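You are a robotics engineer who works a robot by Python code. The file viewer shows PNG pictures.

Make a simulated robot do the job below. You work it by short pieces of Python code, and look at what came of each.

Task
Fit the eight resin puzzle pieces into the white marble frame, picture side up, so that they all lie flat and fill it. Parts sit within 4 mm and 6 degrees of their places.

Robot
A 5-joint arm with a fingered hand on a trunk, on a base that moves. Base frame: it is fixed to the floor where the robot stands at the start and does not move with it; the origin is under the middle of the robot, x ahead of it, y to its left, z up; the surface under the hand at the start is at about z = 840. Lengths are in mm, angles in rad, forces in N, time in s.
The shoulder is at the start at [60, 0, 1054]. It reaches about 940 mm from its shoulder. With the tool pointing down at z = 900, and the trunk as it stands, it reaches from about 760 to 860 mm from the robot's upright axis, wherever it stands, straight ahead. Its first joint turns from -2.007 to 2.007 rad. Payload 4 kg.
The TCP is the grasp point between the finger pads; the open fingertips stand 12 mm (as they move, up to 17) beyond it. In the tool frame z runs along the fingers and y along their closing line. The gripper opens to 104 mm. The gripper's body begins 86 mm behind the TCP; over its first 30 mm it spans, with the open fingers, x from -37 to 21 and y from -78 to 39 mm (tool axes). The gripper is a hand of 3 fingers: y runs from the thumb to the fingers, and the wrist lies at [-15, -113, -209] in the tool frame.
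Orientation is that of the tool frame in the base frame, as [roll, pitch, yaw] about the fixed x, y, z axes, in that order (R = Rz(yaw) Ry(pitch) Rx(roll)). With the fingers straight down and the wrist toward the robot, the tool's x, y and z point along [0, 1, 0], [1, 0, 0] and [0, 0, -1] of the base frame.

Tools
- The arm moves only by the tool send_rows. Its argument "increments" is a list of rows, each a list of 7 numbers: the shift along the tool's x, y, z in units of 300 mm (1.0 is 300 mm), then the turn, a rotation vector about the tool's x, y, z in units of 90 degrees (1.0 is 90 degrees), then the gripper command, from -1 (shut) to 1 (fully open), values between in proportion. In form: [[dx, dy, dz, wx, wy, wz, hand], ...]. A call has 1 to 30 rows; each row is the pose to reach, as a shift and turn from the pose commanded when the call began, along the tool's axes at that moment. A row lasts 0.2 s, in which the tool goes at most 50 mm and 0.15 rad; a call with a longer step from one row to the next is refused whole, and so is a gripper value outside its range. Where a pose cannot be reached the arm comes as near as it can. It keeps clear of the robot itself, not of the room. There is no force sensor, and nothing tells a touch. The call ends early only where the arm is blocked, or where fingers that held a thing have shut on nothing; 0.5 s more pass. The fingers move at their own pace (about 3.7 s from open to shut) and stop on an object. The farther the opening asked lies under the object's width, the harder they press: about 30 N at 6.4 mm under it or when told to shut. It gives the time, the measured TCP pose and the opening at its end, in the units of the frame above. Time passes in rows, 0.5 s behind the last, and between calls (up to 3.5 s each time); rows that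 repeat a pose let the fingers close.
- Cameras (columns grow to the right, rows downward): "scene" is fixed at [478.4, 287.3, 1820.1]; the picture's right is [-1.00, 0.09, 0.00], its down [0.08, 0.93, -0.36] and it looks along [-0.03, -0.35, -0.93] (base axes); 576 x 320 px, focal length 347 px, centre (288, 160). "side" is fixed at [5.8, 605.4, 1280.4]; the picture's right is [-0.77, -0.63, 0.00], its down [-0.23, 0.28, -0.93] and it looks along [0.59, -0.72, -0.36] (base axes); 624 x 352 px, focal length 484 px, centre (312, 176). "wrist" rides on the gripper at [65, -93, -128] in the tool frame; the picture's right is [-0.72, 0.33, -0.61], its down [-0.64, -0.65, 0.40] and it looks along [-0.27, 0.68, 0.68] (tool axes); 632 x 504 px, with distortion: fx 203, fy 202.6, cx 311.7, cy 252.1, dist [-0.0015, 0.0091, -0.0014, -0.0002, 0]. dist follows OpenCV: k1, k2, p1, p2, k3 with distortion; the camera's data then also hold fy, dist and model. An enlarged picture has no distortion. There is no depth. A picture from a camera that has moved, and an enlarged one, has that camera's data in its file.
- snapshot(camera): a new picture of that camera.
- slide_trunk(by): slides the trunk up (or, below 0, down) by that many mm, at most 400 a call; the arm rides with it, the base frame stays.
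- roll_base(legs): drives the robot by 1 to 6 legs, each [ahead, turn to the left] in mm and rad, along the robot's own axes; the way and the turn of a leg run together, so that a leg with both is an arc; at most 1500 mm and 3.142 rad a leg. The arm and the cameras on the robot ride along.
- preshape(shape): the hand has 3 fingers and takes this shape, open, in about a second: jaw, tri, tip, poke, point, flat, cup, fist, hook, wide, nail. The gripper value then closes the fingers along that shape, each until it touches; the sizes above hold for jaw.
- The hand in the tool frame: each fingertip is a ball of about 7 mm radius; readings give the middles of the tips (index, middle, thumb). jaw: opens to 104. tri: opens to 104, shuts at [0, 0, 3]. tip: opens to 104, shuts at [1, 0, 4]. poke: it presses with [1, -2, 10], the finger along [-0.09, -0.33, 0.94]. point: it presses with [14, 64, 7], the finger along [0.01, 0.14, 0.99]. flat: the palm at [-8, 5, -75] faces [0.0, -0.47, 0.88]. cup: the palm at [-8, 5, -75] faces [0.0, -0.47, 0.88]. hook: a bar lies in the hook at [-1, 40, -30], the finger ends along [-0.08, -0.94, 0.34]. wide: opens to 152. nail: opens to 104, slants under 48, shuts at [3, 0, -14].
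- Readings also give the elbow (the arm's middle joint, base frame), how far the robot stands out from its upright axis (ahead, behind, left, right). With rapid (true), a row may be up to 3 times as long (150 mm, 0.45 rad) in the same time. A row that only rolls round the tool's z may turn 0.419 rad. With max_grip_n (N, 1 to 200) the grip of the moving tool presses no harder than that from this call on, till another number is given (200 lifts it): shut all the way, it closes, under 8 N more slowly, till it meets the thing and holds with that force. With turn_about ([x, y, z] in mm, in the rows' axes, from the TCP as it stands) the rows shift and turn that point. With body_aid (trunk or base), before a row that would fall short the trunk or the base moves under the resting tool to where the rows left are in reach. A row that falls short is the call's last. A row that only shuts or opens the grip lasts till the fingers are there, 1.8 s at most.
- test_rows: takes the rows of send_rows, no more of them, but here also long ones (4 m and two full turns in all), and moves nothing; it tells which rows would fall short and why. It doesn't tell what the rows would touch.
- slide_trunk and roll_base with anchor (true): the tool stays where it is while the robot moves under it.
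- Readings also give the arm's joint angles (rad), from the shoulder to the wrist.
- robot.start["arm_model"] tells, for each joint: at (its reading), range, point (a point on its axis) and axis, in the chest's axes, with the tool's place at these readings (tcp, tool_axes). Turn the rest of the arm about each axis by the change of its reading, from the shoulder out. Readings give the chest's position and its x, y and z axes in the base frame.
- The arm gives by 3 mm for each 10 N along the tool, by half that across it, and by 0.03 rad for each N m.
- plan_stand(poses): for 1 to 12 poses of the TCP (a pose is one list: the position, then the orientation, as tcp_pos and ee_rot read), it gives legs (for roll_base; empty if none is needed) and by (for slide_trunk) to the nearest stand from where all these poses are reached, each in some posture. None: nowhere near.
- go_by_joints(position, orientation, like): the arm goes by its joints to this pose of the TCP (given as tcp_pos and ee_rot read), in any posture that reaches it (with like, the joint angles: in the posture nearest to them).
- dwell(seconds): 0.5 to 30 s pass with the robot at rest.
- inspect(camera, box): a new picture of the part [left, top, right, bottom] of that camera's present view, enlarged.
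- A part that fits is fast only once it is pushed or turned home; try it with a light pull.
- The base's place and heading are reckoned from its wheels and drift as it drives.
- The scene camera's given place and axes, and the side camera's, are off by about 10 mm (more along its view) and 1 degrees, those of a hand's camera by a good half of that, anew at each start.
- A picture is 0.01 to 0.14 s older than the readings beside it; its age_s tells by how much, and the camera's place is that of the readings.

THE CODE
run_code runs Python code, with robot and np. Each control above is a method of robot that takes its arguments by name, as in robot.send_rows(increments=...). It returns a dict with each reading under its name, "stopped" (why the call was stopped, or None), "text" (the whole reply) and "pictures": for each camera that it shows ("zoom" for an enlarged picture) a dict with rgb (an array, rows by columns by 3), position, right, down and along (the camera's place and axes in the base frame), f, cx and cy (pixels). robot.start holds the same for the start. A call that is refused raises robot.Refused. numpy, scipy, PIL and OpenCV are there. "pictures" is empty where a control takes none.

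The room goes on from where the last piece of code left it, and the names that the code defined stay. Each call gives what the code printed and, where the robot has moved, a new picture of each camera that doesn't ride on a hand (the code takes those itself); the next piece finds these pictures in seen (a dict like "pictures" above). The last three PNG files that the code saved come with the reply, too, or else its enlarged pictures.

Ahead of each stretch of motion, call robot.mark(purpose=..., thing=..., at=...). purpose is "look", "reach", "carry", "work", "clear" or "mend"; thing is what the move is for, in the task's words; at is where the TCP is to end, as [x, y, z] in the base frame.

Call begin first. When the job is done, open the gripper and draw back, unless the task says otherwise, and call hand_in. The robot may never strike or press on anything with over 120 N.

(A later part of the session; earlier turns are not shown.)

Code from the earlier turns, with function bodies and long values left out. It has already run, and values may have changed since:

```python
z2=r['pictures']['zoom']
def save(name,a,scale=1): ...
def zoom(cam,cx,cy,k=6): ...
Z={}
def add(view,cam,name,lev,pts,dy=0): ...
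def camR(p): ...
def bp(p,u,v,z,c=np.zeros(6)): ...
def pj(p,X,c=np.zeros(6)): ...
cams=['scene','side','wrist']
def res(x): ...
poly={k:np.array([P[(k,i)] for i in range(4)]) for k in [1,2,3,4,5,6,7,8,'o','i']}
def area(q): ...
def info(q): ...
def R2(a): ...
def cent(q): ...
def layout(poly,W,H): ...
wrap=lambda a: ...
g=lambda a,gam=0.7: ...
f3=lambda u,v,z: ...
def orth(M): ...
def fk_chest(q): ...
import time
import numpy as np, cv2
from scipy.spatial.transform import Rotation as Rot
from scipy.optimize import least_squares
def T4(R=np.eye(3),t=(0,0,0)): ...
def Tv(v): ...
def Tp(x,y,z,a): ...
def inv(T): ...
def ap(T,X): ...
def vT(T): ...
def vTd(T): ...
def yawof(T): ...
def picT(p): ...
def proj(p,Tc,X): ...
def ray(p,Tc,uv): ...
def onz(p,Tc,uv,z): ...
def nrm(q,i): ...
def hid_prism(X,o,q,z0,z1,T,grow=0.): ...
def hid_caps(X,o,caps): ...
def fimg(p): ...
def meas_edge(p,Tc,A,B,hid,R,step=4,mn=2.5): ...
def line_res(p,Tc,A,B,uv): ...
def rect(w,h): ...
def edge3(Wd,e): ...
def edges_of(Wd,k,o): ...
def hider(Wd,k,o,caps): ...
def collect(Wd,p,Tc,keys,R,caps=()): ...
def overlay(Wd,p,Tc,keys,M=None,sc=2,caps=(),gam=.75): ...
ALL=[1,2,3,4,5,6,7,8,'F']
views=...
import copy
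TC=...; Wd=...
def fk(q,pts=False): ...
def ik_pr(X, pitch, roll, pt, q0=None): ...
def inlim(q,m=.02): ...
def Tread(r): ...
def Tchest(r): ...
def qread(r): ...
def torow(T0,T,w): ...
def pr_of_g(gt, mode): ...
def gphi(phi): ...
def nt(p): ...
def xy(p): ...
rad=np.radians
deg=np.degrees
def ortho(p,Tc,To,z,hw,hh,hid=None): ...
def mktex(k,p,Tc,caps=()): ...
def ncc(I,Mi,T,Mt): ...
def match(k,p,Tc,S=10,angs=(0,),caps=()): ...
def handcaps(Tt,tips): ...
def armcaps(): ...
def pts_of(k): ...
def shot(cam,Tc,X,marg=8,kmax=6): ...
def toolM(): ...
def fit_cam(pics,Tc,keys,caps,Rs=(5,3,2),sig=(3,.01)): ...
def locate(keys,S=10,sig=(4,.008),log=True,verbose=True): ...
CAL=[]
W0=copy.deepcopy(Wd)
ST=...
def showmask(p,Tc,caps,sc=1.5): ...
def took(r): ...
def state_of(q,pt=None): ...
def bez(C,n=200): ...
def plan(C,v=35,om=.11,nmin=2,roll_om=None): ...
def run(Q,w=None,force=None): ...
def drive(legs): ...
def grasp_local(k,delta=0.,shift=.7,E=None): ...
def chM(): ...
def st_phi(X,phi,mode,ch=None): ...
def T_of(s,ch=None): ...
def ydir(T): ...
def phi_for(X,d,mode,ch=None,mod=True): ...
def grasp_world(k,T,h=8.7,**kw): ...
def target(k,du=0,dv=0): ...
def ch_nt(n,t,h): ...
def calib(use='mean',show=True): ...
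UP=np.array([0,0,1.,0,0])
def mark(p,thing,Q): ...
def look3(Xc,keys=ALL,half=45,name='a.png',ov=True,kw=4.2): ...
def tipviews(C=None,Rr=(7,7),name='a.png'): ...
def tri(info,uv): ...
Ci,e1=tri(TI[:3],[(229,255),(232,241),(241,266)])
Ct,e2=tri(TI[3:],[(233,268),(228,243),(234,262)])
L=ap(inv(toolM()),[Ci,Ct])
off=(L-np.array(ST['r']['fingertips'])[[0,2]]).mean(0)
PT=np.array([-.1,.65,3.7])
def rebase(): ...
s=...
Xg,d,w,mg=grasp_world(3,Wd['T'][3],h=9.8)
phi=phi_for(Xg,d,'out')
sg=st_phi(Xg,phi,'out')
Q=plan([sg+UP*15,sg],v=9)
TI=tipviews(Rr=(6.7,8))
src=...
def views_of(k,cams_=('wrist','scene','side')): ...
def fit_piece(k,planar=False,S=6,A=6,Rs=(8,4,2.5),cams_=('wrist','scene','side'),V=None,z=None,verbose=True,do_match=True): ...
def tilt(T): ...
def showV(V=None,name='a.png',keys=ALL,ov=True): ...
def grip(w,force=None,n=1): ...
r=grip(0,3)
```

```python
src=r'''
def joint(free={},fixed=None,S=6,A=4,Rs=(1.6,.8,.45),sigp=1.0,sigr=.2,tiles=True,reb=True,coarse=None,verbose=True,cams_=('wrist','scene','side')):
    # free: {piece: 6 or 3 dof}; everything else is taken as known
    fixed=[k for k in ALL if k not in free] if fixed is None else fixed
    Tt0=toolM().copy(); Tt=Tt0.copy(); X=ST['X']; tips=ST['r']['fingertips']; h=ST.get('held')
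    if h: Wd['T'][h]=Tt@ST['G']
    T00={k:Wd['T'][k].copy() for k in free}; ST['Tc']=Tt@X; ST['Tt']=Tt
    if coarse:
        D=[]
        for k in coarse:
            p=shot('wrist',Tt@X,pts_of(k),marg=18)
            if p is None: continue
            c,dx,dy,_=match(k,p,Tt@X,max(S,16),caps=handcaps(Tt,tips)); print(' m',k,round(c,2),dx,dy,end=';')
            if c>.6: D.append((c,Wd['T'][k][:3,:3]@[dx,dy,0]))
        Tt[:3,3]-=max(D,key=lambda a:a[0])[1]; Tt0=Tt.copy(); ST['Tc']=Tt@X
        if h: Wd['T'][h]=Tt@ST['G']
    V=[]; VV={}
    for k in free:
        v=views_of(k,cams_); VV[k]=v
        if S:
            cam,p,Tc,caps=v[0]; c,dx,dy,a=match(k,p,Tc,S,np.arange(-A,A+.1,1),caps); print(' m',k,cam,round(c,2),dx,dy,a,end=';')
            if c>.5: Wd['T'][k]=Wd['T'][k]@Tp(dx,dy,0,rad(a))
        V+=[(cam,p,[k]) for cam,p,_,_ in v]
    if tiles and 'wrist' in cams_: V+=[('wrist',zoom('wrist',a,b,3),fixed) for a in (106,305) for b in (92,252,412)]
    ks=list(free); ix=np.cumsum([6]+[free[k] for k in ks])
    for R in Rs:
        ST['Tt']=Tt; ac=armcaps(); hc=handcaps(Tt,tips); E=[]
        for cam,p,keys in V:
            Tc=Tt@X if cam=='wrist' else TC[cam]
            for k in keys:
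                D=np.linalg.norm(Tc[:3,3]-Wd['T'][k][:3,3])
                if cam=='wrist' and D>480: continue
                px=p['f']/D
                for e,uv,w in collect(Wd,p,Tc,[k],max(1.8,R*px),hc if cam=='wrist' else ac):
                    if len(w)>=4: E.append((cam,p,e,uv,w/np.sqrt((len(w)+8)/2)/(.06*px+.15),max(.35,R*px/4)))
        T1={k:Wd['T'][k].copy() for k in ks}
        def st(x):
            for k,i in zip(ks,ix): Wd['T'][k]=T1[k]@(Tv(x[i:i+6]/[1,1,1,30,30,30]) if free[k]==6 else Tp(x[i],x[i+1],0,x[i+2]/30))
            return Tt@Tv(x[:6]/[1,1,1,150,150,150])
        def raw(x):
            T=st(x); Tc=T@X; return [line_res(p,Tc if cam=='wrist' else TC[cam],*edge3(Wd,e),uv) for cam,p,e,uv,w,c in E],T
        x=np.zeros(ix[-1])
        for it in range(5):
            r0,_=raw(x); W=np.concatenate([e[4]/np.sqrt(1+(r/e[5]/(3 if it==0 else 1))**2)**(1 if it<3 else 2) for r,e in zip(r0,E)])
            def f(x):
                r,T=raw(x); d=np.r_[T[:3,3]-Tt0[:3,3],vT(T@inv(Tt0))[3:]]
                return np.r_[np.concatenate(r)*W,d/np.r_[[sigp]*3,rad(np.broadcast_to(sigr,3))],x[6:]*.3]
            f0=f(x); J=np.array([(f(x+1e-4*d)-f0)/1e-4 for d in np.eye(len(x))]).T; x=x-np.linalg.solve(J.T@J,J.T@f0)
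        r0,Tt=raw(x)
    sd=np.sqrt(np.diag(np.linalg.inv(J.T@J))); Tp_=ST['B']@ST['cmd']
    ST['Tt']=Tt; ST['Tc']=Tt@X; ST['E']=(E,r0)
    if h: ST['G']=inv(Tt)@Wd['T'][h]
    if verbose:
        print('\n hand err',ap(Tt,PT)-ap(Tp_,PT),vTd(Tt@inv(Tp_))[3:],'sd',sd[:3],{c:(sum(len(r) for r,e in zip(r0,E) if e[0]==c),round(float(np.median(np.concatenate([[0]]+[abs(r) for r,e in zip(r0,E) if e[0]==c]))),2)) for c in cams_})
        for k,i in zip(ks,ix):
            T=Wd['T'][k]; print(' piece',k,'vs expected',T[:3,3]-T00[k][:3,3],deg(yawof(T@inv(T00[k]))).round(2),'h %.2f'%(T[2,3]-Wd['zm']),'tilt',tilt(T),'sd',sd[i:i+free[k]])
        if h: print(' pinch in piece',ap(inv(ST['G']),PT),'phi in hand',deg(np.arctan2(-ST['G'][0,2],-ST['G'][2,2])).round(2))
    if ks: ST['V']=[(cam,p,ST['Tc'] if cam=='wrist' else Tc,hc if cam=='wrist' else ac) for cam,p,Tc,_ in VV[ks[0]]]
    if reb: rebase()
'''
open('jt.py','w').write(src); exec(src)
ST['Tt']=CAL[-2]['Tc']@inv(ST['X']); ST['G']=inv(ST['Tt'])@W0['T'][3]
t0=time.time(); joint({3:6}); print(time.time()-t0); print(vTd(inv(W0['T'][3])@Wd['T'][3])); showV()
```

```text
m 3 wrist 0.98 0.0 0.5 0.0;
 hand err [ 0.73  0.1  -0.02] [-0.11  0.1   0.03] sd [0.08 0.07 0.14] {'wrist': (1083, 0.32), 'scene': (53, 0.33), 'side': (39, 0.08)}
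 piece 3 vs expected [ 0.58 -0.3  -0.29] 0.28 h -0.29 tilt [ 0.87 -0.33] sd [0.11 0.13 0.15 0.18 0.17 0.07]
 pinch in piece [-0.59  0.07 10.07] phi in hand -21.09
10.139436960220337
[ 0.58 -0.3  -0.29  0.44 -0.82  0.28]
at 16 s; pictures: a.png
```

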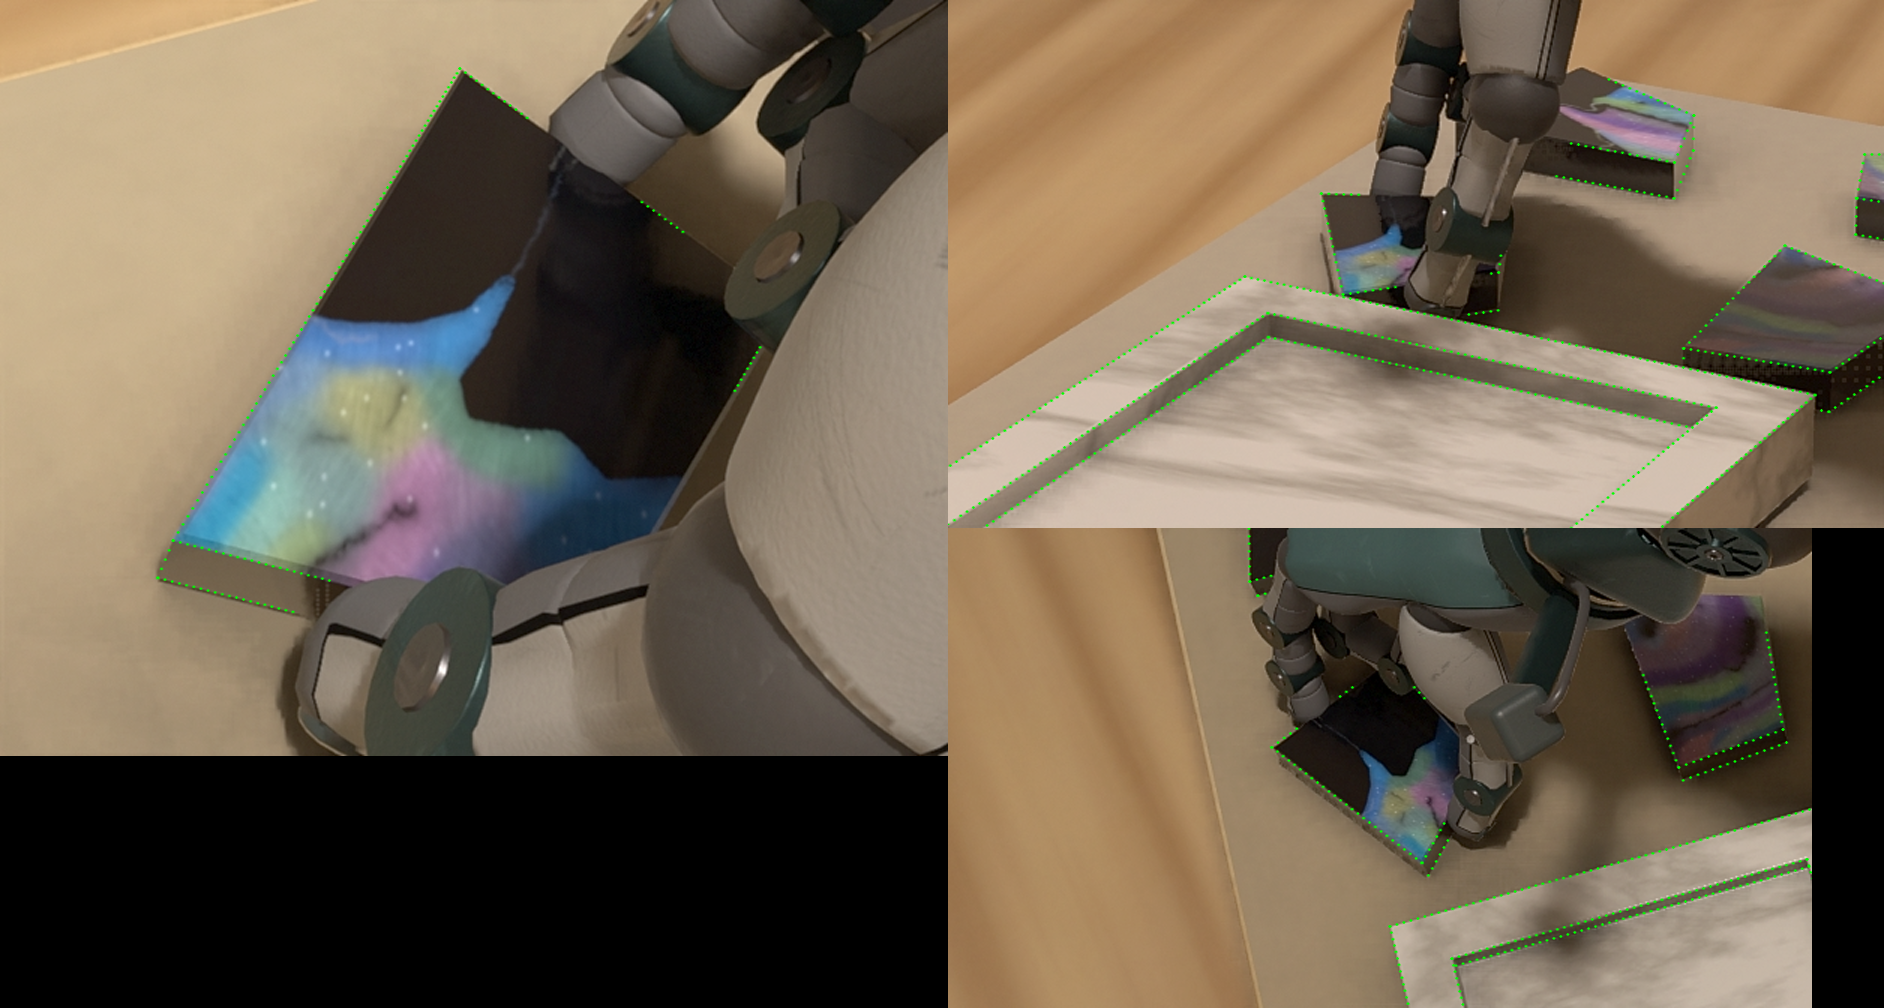

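```python
Tc=ST['Tc']
cs=ap(Wd['T'][3],np.c_[Wd['shape'][3],np.full(4,10)])
ims=[]
for X in [cs[2],cs[3],ap(Wd['T']['F'],[68,-98,21])]:
    p=shot('wrist',Tc,X+np.array([[-3,-3,-3],[3,3,3],[3,-3,0],[-3,3,0]])); u=proj(p,Tc,X).astype(int)
    if len(ims)<2: ims.append(cv2.resize(p['rgb'][u[1]-84:u[1]+84,u[0]-105:u[0]+105],(632,504),interpolation=cv2.INTER_CUBIC))
    else: ims.append(p['rgb'])
ims.append(cv2.resize(Z['sF2']['rgb'][60:186,50:208],(632,504),interpolation=cv2.INTER_CUBIC))
save('a.png',g(np.vstack([np.hstack(ims[:2]),np.hstack(ims[2:])])),1.2)
```

```text
at 16 s; pictures: a.png
```

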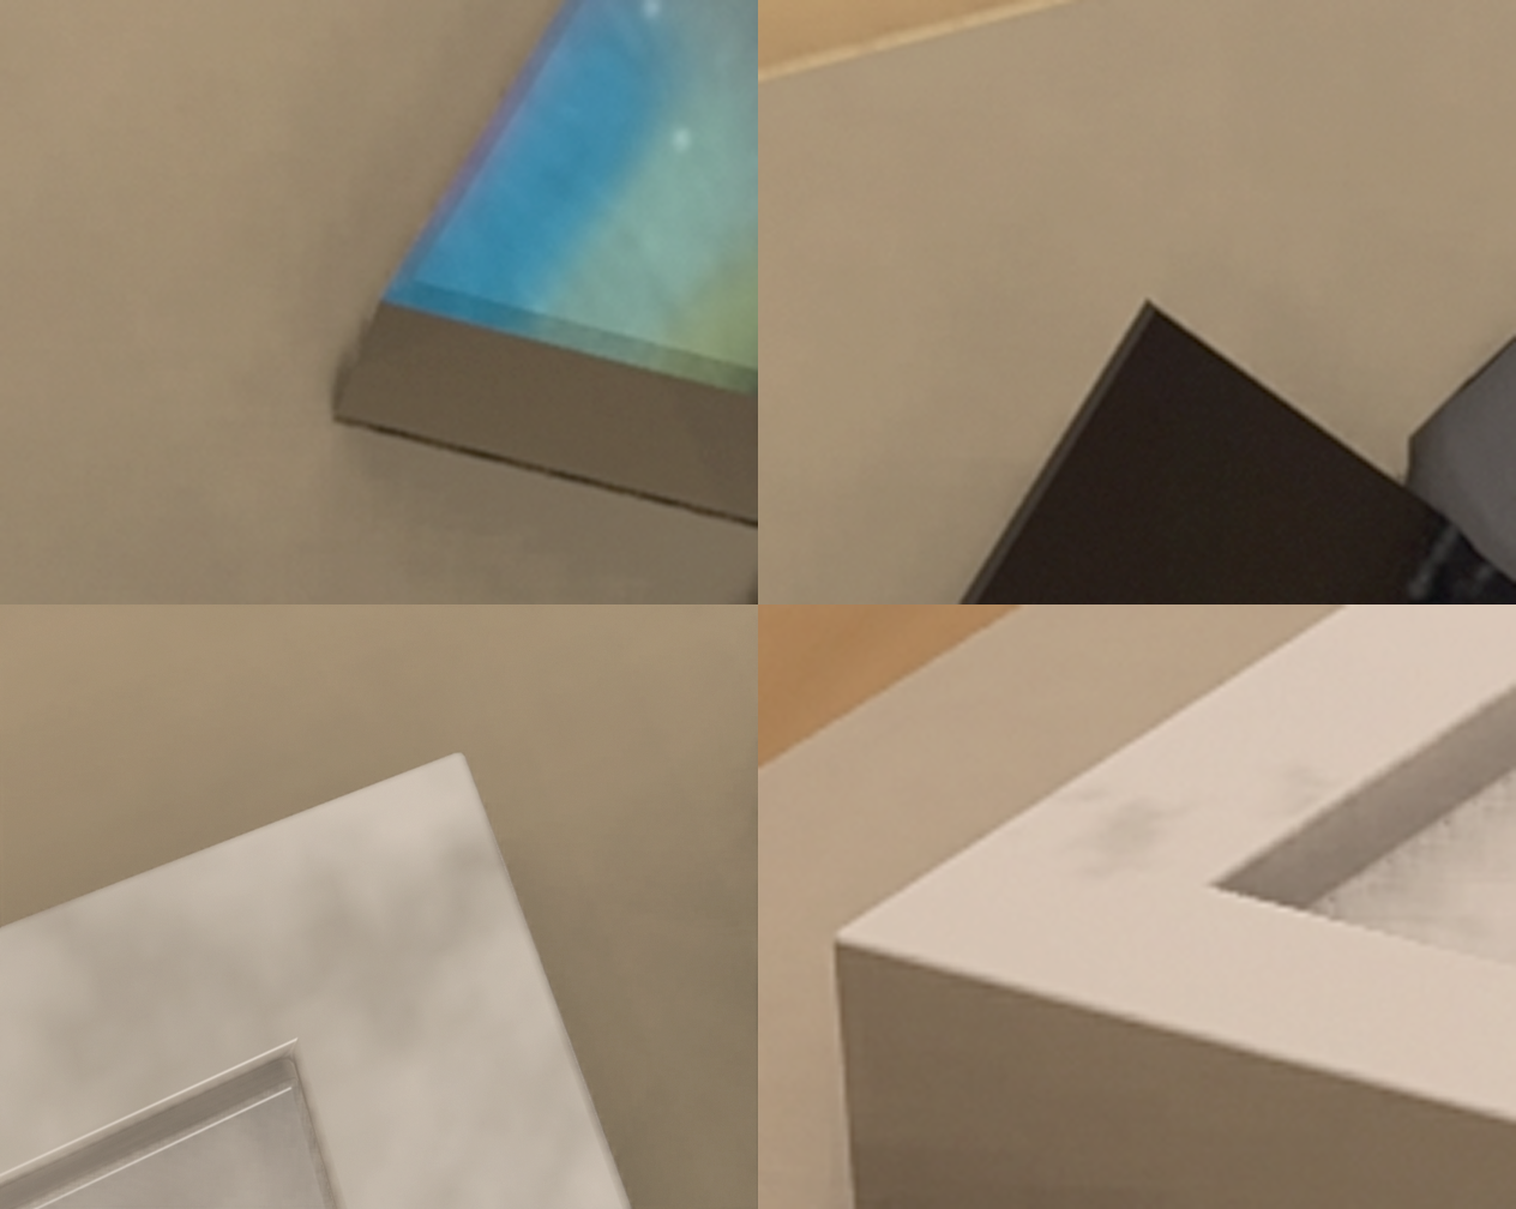

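```python
src=r'''
CH=.72; RF=.9
def offs(q,d):
    N=np.array([nrm(q,i) for i in range(4)]); M=np.roll(N,1,0); return q+d*(N+M)/(1+(N*M).sum(1))[:,None]
def edge3(Wd,e):
    k,kind,i=e[:3]; j=(i+1)%4
    if k=='F':
        a=e[3] if len(e)>3 else np.pi/2; d=2*RF*(1-np.sin(a))
        q=rect(Wd['ow']-d,Wd['oh']-d) if kind[0]=='o' else rect(Wd['iw']+d,Wd['ih']+d); z=Wd['fh']-RF*(1-np.cos(a)) if kind[1]=='t' else Wd['fl']
    else:
        q=Wd['shape'][k]; z=Wd['th'] if kind=='t' else 0
        if kind=='u': q=offs(q,-CH); z=Wd['th']+CH
        if kind=='v': return ap(Wd['T'][k],[[*q[i],0],[*q[i],Wd['th']]])
    return ap(Wd['T'][k],[[*q[i],z],[*q[j],z]])
def edges_of(Wd,k,o):
    ol=ap(inv(Wd['T'][k]),o); E=[]
    if k=='F':
        q=rect(Wd['iw'],Wd['ih']); qo=rect(Wd['ow'],Wd['oh']); h=ol[2]-Wd['fh']
        for i in range(4):
            so=(ol[:2]-qo[i])@nrm(qo,i)/h; si=-(ol[:2]-q[i])@nrm(q,i)/h
            E.append((('F','ot',i,np.pi/2+np.arctan(so)),1) if so<-.3 else (('F','ot',i,1.1),.4))
            E.append((('F','it',i,np.pi/2+np.arctan(si)),.7) if si<-.3 else (('F','it',i,.95),.3))
            if si>0.25: E.append((('F','if',i),.4))
    else:
        q=Wd['shape'][k]; fc_=[(ol[:2]-q[i])@nrm(q,i)/abs(ol[2]-Wd['th']) for i in range(4)]
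        for i in range(4):
            E.append(((k,'t' if fc_[i]>-1 else 'u',i),1))
            if fc_[i]>0.3: E.append(((k,'b',i),.3))
            if fc_[i]*fc_[i-1]<0 and max(fc_[i],fc_[i-1])>.3: E.append(((k,'v',i),.7))
    return E
'''
open('ed.py','w').write(src); exec(src)
T3=Wd['T'][3].copy(); Wd['T'][3]=W0['T'][3].copy(); TCold=copy.deepcopy(TC)
for it,R in enumerate([2.5,2]):
    MM=[(v,c,collect(Wd,Z[v],TC[c],ALL,R)) for v,c in views]
    def un(x):
        W=copy.deepcopy(Wd); T={c:TC[c]@Tv(x[6*i:6*i+6]*[1,1,1,.001,.001,.001]) for i,c in enumerate(cams)}
        for i,n in enumerate(['th','fh','fl','iw','ih','ow','oh']): W[n]+=x[18+i]
        W['T']['F']=W['T']['F']@Tp(x[25],x[26],0,x[27]*.01)
        for k in range(1,9): W['shape'][k]+=x[20+8*k:28+8*k].reshape(4,2)
        return W,T
    def rs(x):
        W,T=un(x); r=[line_res(Z[v],T[c],*edge3(W,e),uv)*w for v,c,M in MM for e,uv,w in M]
        return np.r_[np.concatenate(r),x*.02]
    s=least_squares(rs,np.zeros(92),loss='cauchy',f_scale=.3,max_nfev=8); Wd,TC=un(s.x)
    print(np.median(abs(s.fun)),{n:round(float(Wd[n]),2) for n in ['th','fh','fl','iw','ih','ow','oh']})
for c in cams: print(c,vTd(inv(TCold[c])@TC[c]))
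_,LAY,QL=layout(Wd['shape'],Wd['iw'],Wd['ih']); W0=copy.deepcopy(Wd)
s=open('loc.py').read().replace("Wd['th']-.2","Wd['th']+.7"); open('loc.py','w').write(s); exec(s)
TEX={k:mktex(k,Z[v],TC['side' if k==6 else 'scene']) for k,v in {1:'A',2:'A',3:'B',4:'B',5:'C',6:'sC',7:'D',8:'D'}.items()}
TEX['F']=mktex('F',z2,TC['scene'])
joint({3:6}); print(vTd(inv(W0['T'][3])@Wd['T'][3]))
```

```text
0.0861649474271573 {'th': 10.46, 'fh': 21.98, 'fl': 15.5, 'iw': 120.28, 'ih': 179.11, 'ow': 154.54, 'oh': 214.94}
0.07407161194129941 {'th': 10.41, 'fh': 21.94, 'fl': 15.54, 'iw': 119.9, 'ih': 178.72, 'ow': 154.13, 'oh': 214.75}
scene [ 6.56  2.52  3.26  0.11 -0.38  0.12]
side [-0.84  1.34  2.38  0.07  0.04 -0.  ]
wrist [-2.37  0.42 -0.8   0.11  0.43  0.04]
gaps [0.5  0.72] rms 0.04627843281341157 0.13710913216259454
 m 3 wrist 0.98 -0.5 0.0 -1.0;
 hand err [ 0.18  0.05 -0.51] [-0.09  0.12 -0.03] sd [0.15 0.1  0.16] {'wrist': (433, 0.11), 'scene': (53, 0.16), 'side': (38, 0.1)}
 piece 3 vs expected [-0.46  0.34  0.18] -0.37 h -0.10 tilt [0.22 0.06] sd [0.14 0.15 0.18 0.2  0.2  0.08]
 pinch in piece [-0.08 -0.26  9.37] phi in hand -21.73
[ 0.12  0.04 -0.1   0.21 -0.1  -0.09]
at 16 s; pictures: 142_zoom.png, 143_zoom.png, 144_zoom.png
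```

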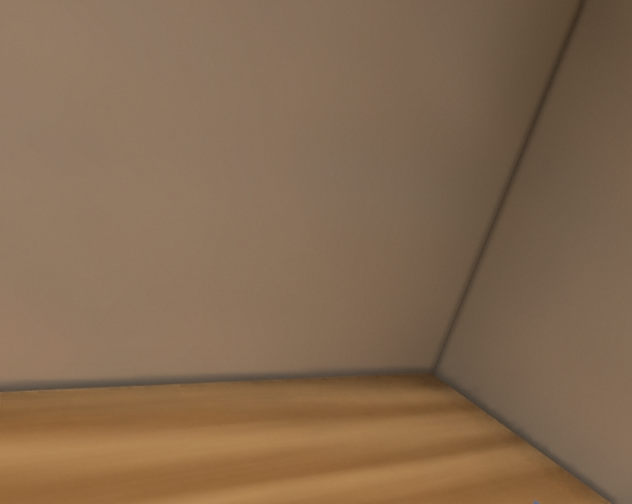

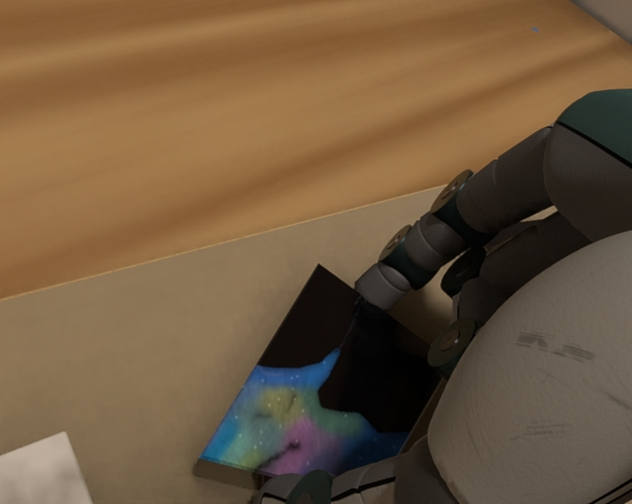

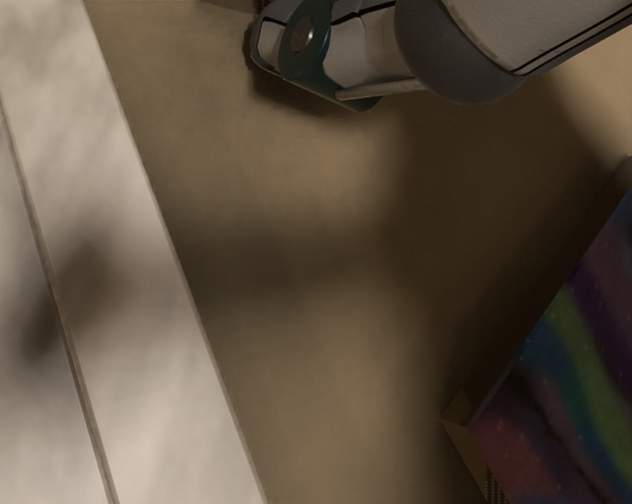

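```python
Wd['T'][3]=W0['T'][3].copy()
for it,R in enumerate([2,2,1.8]):
    MM=[(v,c,collect(Wd,Z[v],TC[c],ALL,R)) for v,c in views]; TCold=copy.deepcopy(TC)
    def raw(x):
        W,T=un(x); return np.concatenate([line_res(Z[v],T[c],*edge3(W,e),uv) for v,c,M in MM for e,uv,w in M])
    ww=np.concatenate([w/np.sqrt(1+len(w)/30) for v,c,M in MM for e,uv,w in M]); x=np.zeros(92)
    r0=raw(x); J=np.array([(raw(x+1e-3*d)-r0)/1e-3 for d in np.eye(92)]).T; reg=np.r_[np.full(18,1e-5),np.full(74,1e-3)]
    for j in range(15):
        r=r0+J@x; w2=ww**2/(1+(r/.25)**2); x=-np.linalg.solve(J.T@(J*w2[:,None])+np.diag(reg),J.T@(w2*r0))
    Wd,TC=un(x); print(np.median(abs(r)),{n:round(float(Wd[n]),2) for n in ['th','fh','fl','iw','ih','ow','oh']},vTd(inv(TCold['scene'])@TC['scene']))
for c in cams: print(c,vTd(inv(picT(robot.start['pictures'][c]))@TC[c]))
_,LAY,QL=layout(Wd['shape'],Wd['iw'],Wd['ih']); W0=copy.deepcopy(Wd)
TEX={k:mktex(k,Z[v],TC['side' if k==6 else 'scene']) for k,v in {1:'A',2:'A',3:'B',4:'B',5:'C',6:'sC',7:'D',8:'D'}.items()}
TEX['F']=mktex('F',z2,TC['scene'])
for v,c,M in MM:
    if v in('F1','F2','sF1','sF2'): print(v,[(e[1],e[2],len(w),round(float(np.median(line_res(Z[v],TC[c],*edge3(Wd,e),uv))),2)) for e,uv,w in M if e[0]=='F'])
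joint({3:6}); print(vTd(inv(W0['T'][3])@Wd['T'][3]))
tiny=lambda:save('a.png',np.zeros((8,8,3))); tiny()
```

```text
0.1041138210762727 {'th': 10.3, 'fh': 21.79, 'fl': 15.41, 'iw': 119.78, 'ih': 178.62, 'ow': 153.99, 'oh': 214.68} [ 0.96  0.44  0.9   0.02 -0.06  0.02]
0.10217827922435428 {'th': 10.29, 'fh': 21.76, 'fl': 15.39, 'iw': 119.69, 'ih': 178.52, 'ow': 153.89, 'oh': 214.59} [ 0.21  0.14  0.58  0.   -0.02  0.  ]
0.11233799034465435 {'th': 10.29, 'fh': 21.75, 'fl': 15.39, 'iw': 119.62, 'ih': 178.43, 'ow': 153.81, 'oh': 214.51} [-0.09  0.02  0.43 -0.    0.   -0.  ]
scene [ 8.28 -2.42 -2.35  1.5  -0.06  0.82]
side [ 0.32 -1.43  8.65 -0.34 -0.33  0.02]
wrist [-7.68  1.8  -0.27  0.17  0.29  0.12]
gaps [0.54 0.66] rms 0.0558172924552629 0.16371155907542081
F1 [('if', 0, 60, 0.03)]
F2 [('ot', 2, 84, 0.03)]
sF1 [('ot', 0, 96, 0.02), ('if', 0, 73, -0.02), ('ot', 1, 87, 0.06), ('ot', 2, 20, -0.04), ('if', 3, 62, -0.02)]
sF2 [('ot', 1, 36, -0.1), ('ot', 2, 111, 0.03), ('if', 3, 52, 0.02)]
 m 3 wrist 0.98 0.0 0.0 0.0;
 hand err [-0.04  0.08 -0.37] [-0.09  0.09 -0.02] sd [0.15 0.11 0.16] {'wrist': (430, 0.16), 'scene': (53, 0.14), 'side': (38, 0.09)}
 piece 3 vs expected [ 0.03  0.03 -0.03] 0.05 h -0.14 tilt [0.45 0.03] sd [0.14 0.15 0.18 0.21 0.21 0.08]
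 pinch in piece [-0.11 -0.2   9.03] phi in hand -21.53
[ 0.15  0.07 -0.14  0.36 -0.27 -0.04]
at 16 s; pictures: a.png
```

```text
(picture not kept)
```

```python
src=r'''
def hider(Wd,k,o,caps):
    def hid(X):
        h=hid_caps(X,o,caps)
        for j in range(1,9):
            if j!=k: h|=hid_prism(X,o,Wd['shape'][j],0,Wd['th']-.1,Wd['T'][j],.35)
        a,b,c,d=Wd['iw']/2,Wd['ih']/2,Wd['ow']/2,Wd['oh']/2
        for q in (rect(c-a,2*d)+[(a+c)/2,0],rect(c-a,2*d)-[(a+c)/2,0],rect(2*c,d-b)+[0,(b+d)/2],rect(2*c,d-b)-[0,(b+d)/2]):
            h|=hid_prism(X,o,q,0,Wd['fh']-(1 if k=='F' else .1),Wd['T']['F'],-.2 if k=='F' else .2)
        return h
    return hid
'''
open('ed.py','a').write(src); exec(src)
Wd['T'][3]=W0['T'][3].copy()
c_old=np.array([cent(poly[k]) for k in range(1,9)]); cc=c_old-c_old.mean(0)
def gauge(x):
    W,T=un(x); d=np.array([ap(W['T'][k],[*cent(W['shape'][k]),0])[:2] for k in range(1,9)])-c_old
    return np.r_[d.mean(0),(d*cc).sum()/2000,(d[:,1]*cc[:,0]-d[:,0]*cc[:,1]).sum()/2000]*100
for it,R in enumerate([3,2.5,2,1.8]):
    MM=[(v,c,collect(Wd,Z[v],TC[c],ALL,R)) for v,c in views]; TCold=copy.deepcopy(TC)
    ww=np.concatenate([w/np.sqrt(1+len(w)/30) for v,c,M in MM for e,uv,w in M]); x=np.zeros(92)
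    r0=raw(x); J=np.array([(raw(x+1e-3*d)-r0)/1e-3 for d in np.eye(92)]).T; reg=np.full(92,1e-5); g0=gauge(x); Jg=np.array([(gauge(x+1e-3*d)-g0)/1e-3 for d in np.eye(92)]).T
    for j in range(15):
        r=r0+J@x; w2=ww**2/(1+(r/(1 if j<2 else .25))**2); x=-np.linalg.solve(J.T@(J*w2[:,None])+np.diag(reg)+Jg.T@Jg,J.T@(w2*r0)+Jg.T@g0)
    Wd,TC=un(x); print(np.median(abs(r)),{n:round(float(Wd[n]),2) for n in ['th','fh','fl','iw','ih','ow','oh']},vTd(inv(TCold['scene'])@TC['scene']))
for c in cams: print(c,vTd(inv(picT(robot.start['pictures'][c]))@TC[c]))
_,LAY,QL=layout(Wd['shape'],Wd['iw'],Wd['ih']); W0=copy.deepcopy(Wd)
TEX={k:mktex(k,Z[v],TC['side' if k==6 else 'scene']) for k,v in {1:'A',2:'A',3:'B',4:'B',5:'C',6:'sC',7:'D',8:'D'}.items()}
TEX['F']=mktex('F',z2,TC['scene'])
for v,c,M in MM:
    if v in('F1','F2','sF1','sF2'): print(v,[(e[1],e[2],len(w),round(float(np.median(line_res(Z[v],TC[c],*edge3(Wd,e),uv))),2)) for e,uv,w in M if e[0]=='F'])
joint({3:6}); print(vTd(inv(W0['T'][3])@Wd['T'][3]))
TI=tipviews(Rr=(6.7,8))
```

```text
0.12100712133631723 {'th': 10.32, 'fh': 22.01, 'fl': 15.33, 'iw': 120.16, 'ih': 179.87, 'ow': 154.73, 'oh': 214.83} [-1.36  0.09 -2.67  0.01  0.1   0.  ]
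0.1184888951740264 {'th': 10.33, 'fh': 22.01, 'fl': 15.33, 'iw': 120.17, 'ih': 179.87, 'ow': 154.73, 'oh': 214.81} [-0.13  0.08 -0.03  0.    0.01 -0.  ]
0.11633593381658974 {'th': 10.32, 'fh': 22.01, 'fl': 15.34, 'iw': 120.16, 'ih': 179.87, 'ow': 154.73, 'oh': 214.81} [ 0.05  0.01  0.02  0.   -0.    0.  ]
0.12943578270074285 {'th': 10.32, 'fh': 22.0, 'fl': 15.34, 'iw': 120.15, 'ih': 179.86, 'ow': 154.73, 'oh': 214.81} [-0.02 -0.01  0.   -0.    0.    0.  ]
scene [ 6.82 -2.2  -5.02  1.51  0.05  0.82]
side [ 0.49 -2.08  5.8  -0.37 -0.33  0.03]
wrist [-6.66  1.97 -0.41  0.15  0.21  0.14]
gaps [0.91 0.59] rms 0.06467402457470817 0.2124743837923797
F1 [('ot', 0, 78, 0.03), ('it', 0, 61, 0.03), ('if', 0, 60, 0.31), ('ot', 1, 72, -0.04), ('it', 1, 60, -0.19), ('ot', 3, 49, -0.16), ('it', 3, 43, 0.15)]
F2 [('ot', 1, 40, 0.12), ('it', 1, 34, -0.47), ('ot', 2, 84, 0.41), ('it', 2, 65, -0.66), ('ot', 3, 65, -0.05), ('it', 3, 53, 0.16)]
sF1 [('ot', 0, 96, -0.01), ('it', 0, 76, 0.26), ('if', 0, 73, -0.06), ('ot', 1, 87, 0.15), ('it', 1, 84, -0.12), ('ot', 2, 20, -0.04), ('it', 2, 51, -0.04), ('ot', 3, 58, -0.05), ('it', 3, 62, 0.61), ('if', 3, 62, -0.03)]
sF2 [('ot', 1, 36, 0.08), ('it', 1, 43, -0.36), ('ot', 2, 111, 0.05), ('it', 2, 86, -0.02), ('ot', 3, 52, 0.03), ('it', 3, 48, 0.73), ('if', 3, 52, -0.02)]
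 m 3 wrist 0.98 0.0 0.5 0.0;
 hand err [-0.2  -0.07  0.29] [-0.12  0.08  0.02] sd [0.11 0.1  0.14] {'wrist': (1043, 0.3), 'scene': (53, 0.14), 'side': (38, 0.11)}
 piece 3 vs expected [-0.07  0.03  0.04] 0.05 h -0.10 tilt [0.43 0.05] sd [0.13 0.14 0.17 0.2  0.2  0.08]
 pinch in piece [-0.24 -0.3   9.28] phi in hand -21.53
[ 0.08  0.1  -0.1   0.36 -0.25  0.  ]
at 16 s; pictures: a.png
```

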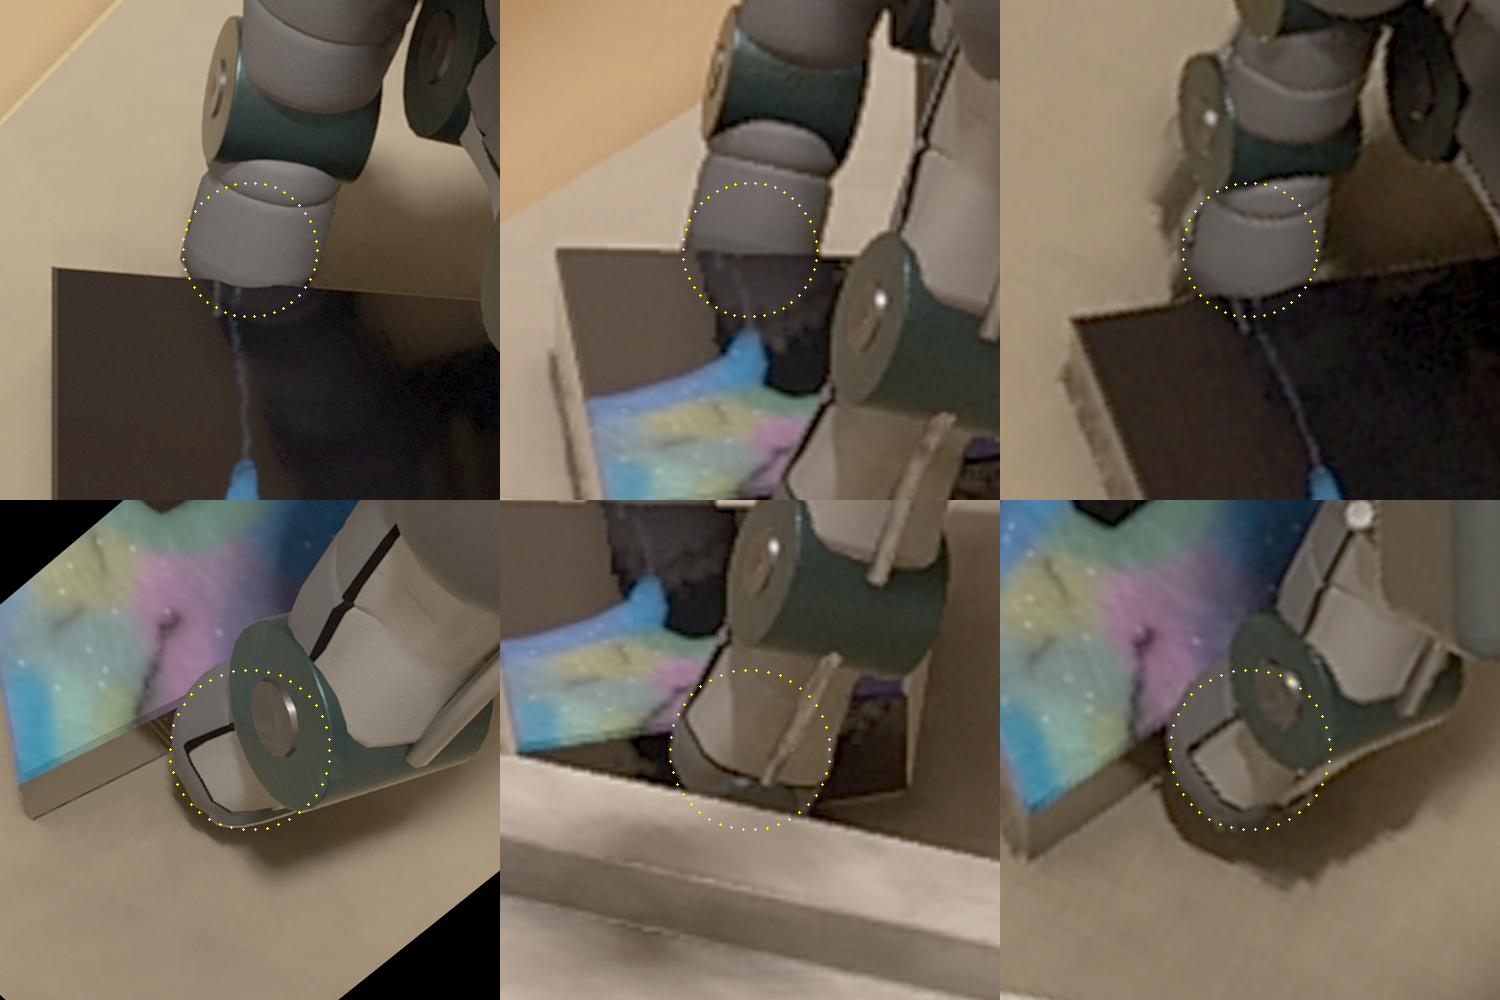

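```python
src=r'''
def phi_now():
    gt=-fk(ST['q'])[2,:3]; return np.arctan2(gt[0],gt[2])
def mode_now(): q=ST['q']; return 'out' if q[1]+q[2]+q[3]<np.pi else 'in'
def pivot_rows(phi1,dX=(0,0,0),step=3.):
    p0=phi_now(); n=int(np.ceil(abs(deg(phi1-p0))/step))+1; sp=np.minimum(1,np.minimum(np.arange(1,n+1),np.arange(n,0,-1))/2.); u=np.cumsum(sp)/sp.sum()
    X=state_of(ST['q'])[:3]; d=chM()[:3,:3].T@np.array(dX,float); Q=[]; q=ST['q']
    for a in u:
        q=ik_pr(X+a*d,*pr_of_g(gphi(p0+(phi1-p0)*a)+[0,ST.get('gy',0),0],mode_now()),PT,q); assert inlim(q); Q.append(q)
    return Q
def flatten_guess(k):
    # expected pose if the piece stayed flat and turned with the pinch line
    Tt=toolM(); T=Tt@ST['G']; y=Tt[:3,1]; c=ap(Tt,PT); a=least_squares(lambda a:(Rot.from_rotvec(y*a[0]).apply(T[:3,2]))[:2],[0.]).x[0]
    R=Rot.from_rotvec(y*a).as_matrix(); T=T4(R,c-R@c)@T; ST['G']=inv(Tt)@T; Wd['T'][k]=T
'''
open('pv.py','w').write(src); exec(src)
Q=pivot_rows(rad(-2))
mark('carry','resin puzzle piece (first corner), turned on the mat',Q); run(Q)
flatten_guess(3); joint({3:6},A=8); showV()
```

```text
t 18.7 stopped None tcp [699.3, -206.4, 862.9] w 58.6 tips [[-0.1, 36.1, 4.0], [-8.9, -3.9, -53.1], [0.5, -37.6, 2.7]]
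  rows 8 read-cmd [ 0.29 -2.01 -0.84] dq [ 0.06  0.01  0.13  0.03 -0.  ] chest z 1154.2
 m 3 wrist 0.81 0.0 1.5 -2.0;
 hand err [ 0.88 -0.11  0.97] [-0.03  0.1  -0.3 ] sd [0.11 0.07 0.16] {'wrist': (1500, 0.5), 'scene': (72, 0.19), 'side': (72, 0.34)}
 piece 3 vs expected [0.97 0.24 0.48] -0.81 h 0.37 tilt [-1.26  0.07] sd [0.09 0.17 0.13 0.11 0.13 0.07]
 pinch in piece [-0.61 -0.75  9.76] phi in hand -3.2
at 19 s; pictures: scene, side, a.png
```

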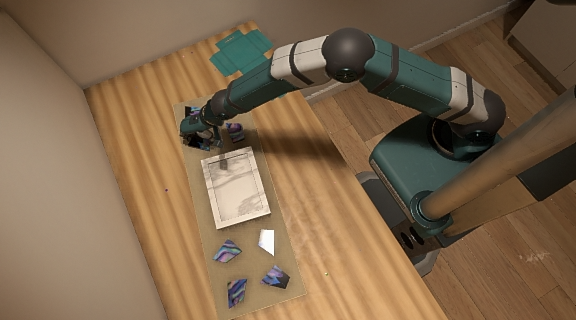

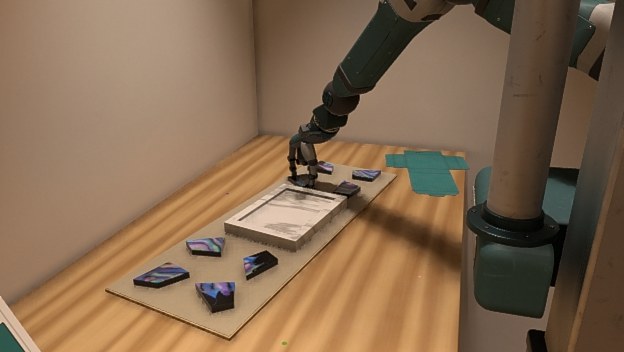

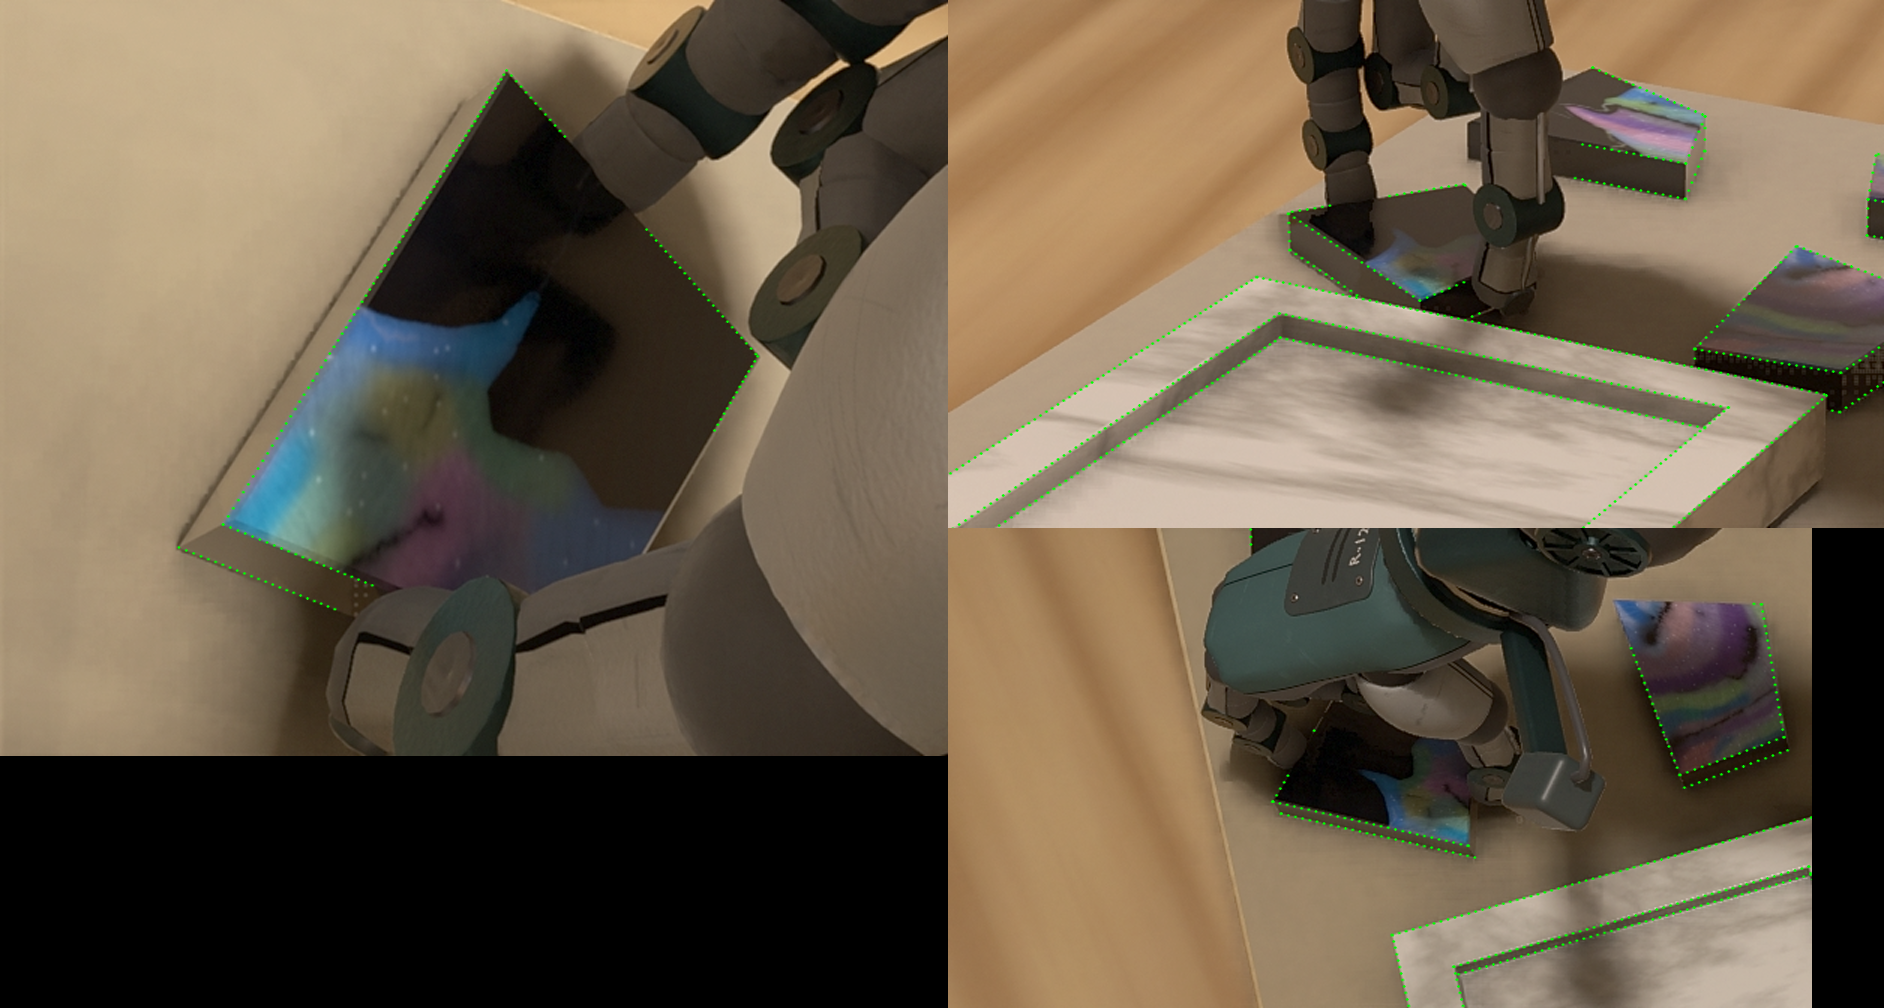

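```python
def phi_need(k,mode='out',ch=None):
    Tt=target(k)@inv(ST['G']); return phi_for(ap(Tt,PT),ydir(Tt),mode,ch,mod=False)
def phi_hand(): return np.arctan2(-ST['G'][0,2],-ST['G'][2,2])
pn=phi_need(3); print(deg(pn))
Q=pivot_rows(pn+rad(1.7),[0,0,-.5])
mark('carry','resin puzzle piece (first corner), turned on the mat',Q); run(Q)
flatten_guess(3); joint({3:6},A=6); showV(); print('need',deg(phi_need(3)),'have',deg(phi_hand()))
```

```text
23.451324217880778
t 21.2 stopped None tcp [697.2, -204.9, 861.3] w 58.0 tips [[-0.1, 36.1, 4.0], [-8.9, -3.9, -53.1], [1.1, -35.9, 2.8]]
  rows 11 read-cmd [-1.32 -1.74 -1.55] dq [ 0.21 -0.07  0.37 -0.41 -0.26] chest z 1154.2
 m 3 wrist 0.66 1.0 2.0 -1.0;
 hand err [ 0.21 -1.87 -0.18] [-0.07 -0.25  0.06] sd [0.08 0.03 0.11] {'wrist': (1702, 0.27), 'scene': (39, 1.17), 'side': (105, 0.33)}
 piece 3 vs expected [-1.74  0.31  0.52] -1.89 h 0.42 tilt [0.1  0.51] sd [0.1  0.36 0.18 0.1  0.11 0.11]
 pinch in piece [-1.4  -3.52  9.07] phi in hand 25.4
need 25.310818766842505 have 25.396106344360458
at 21 s; pictures: scene, side, a.png
```

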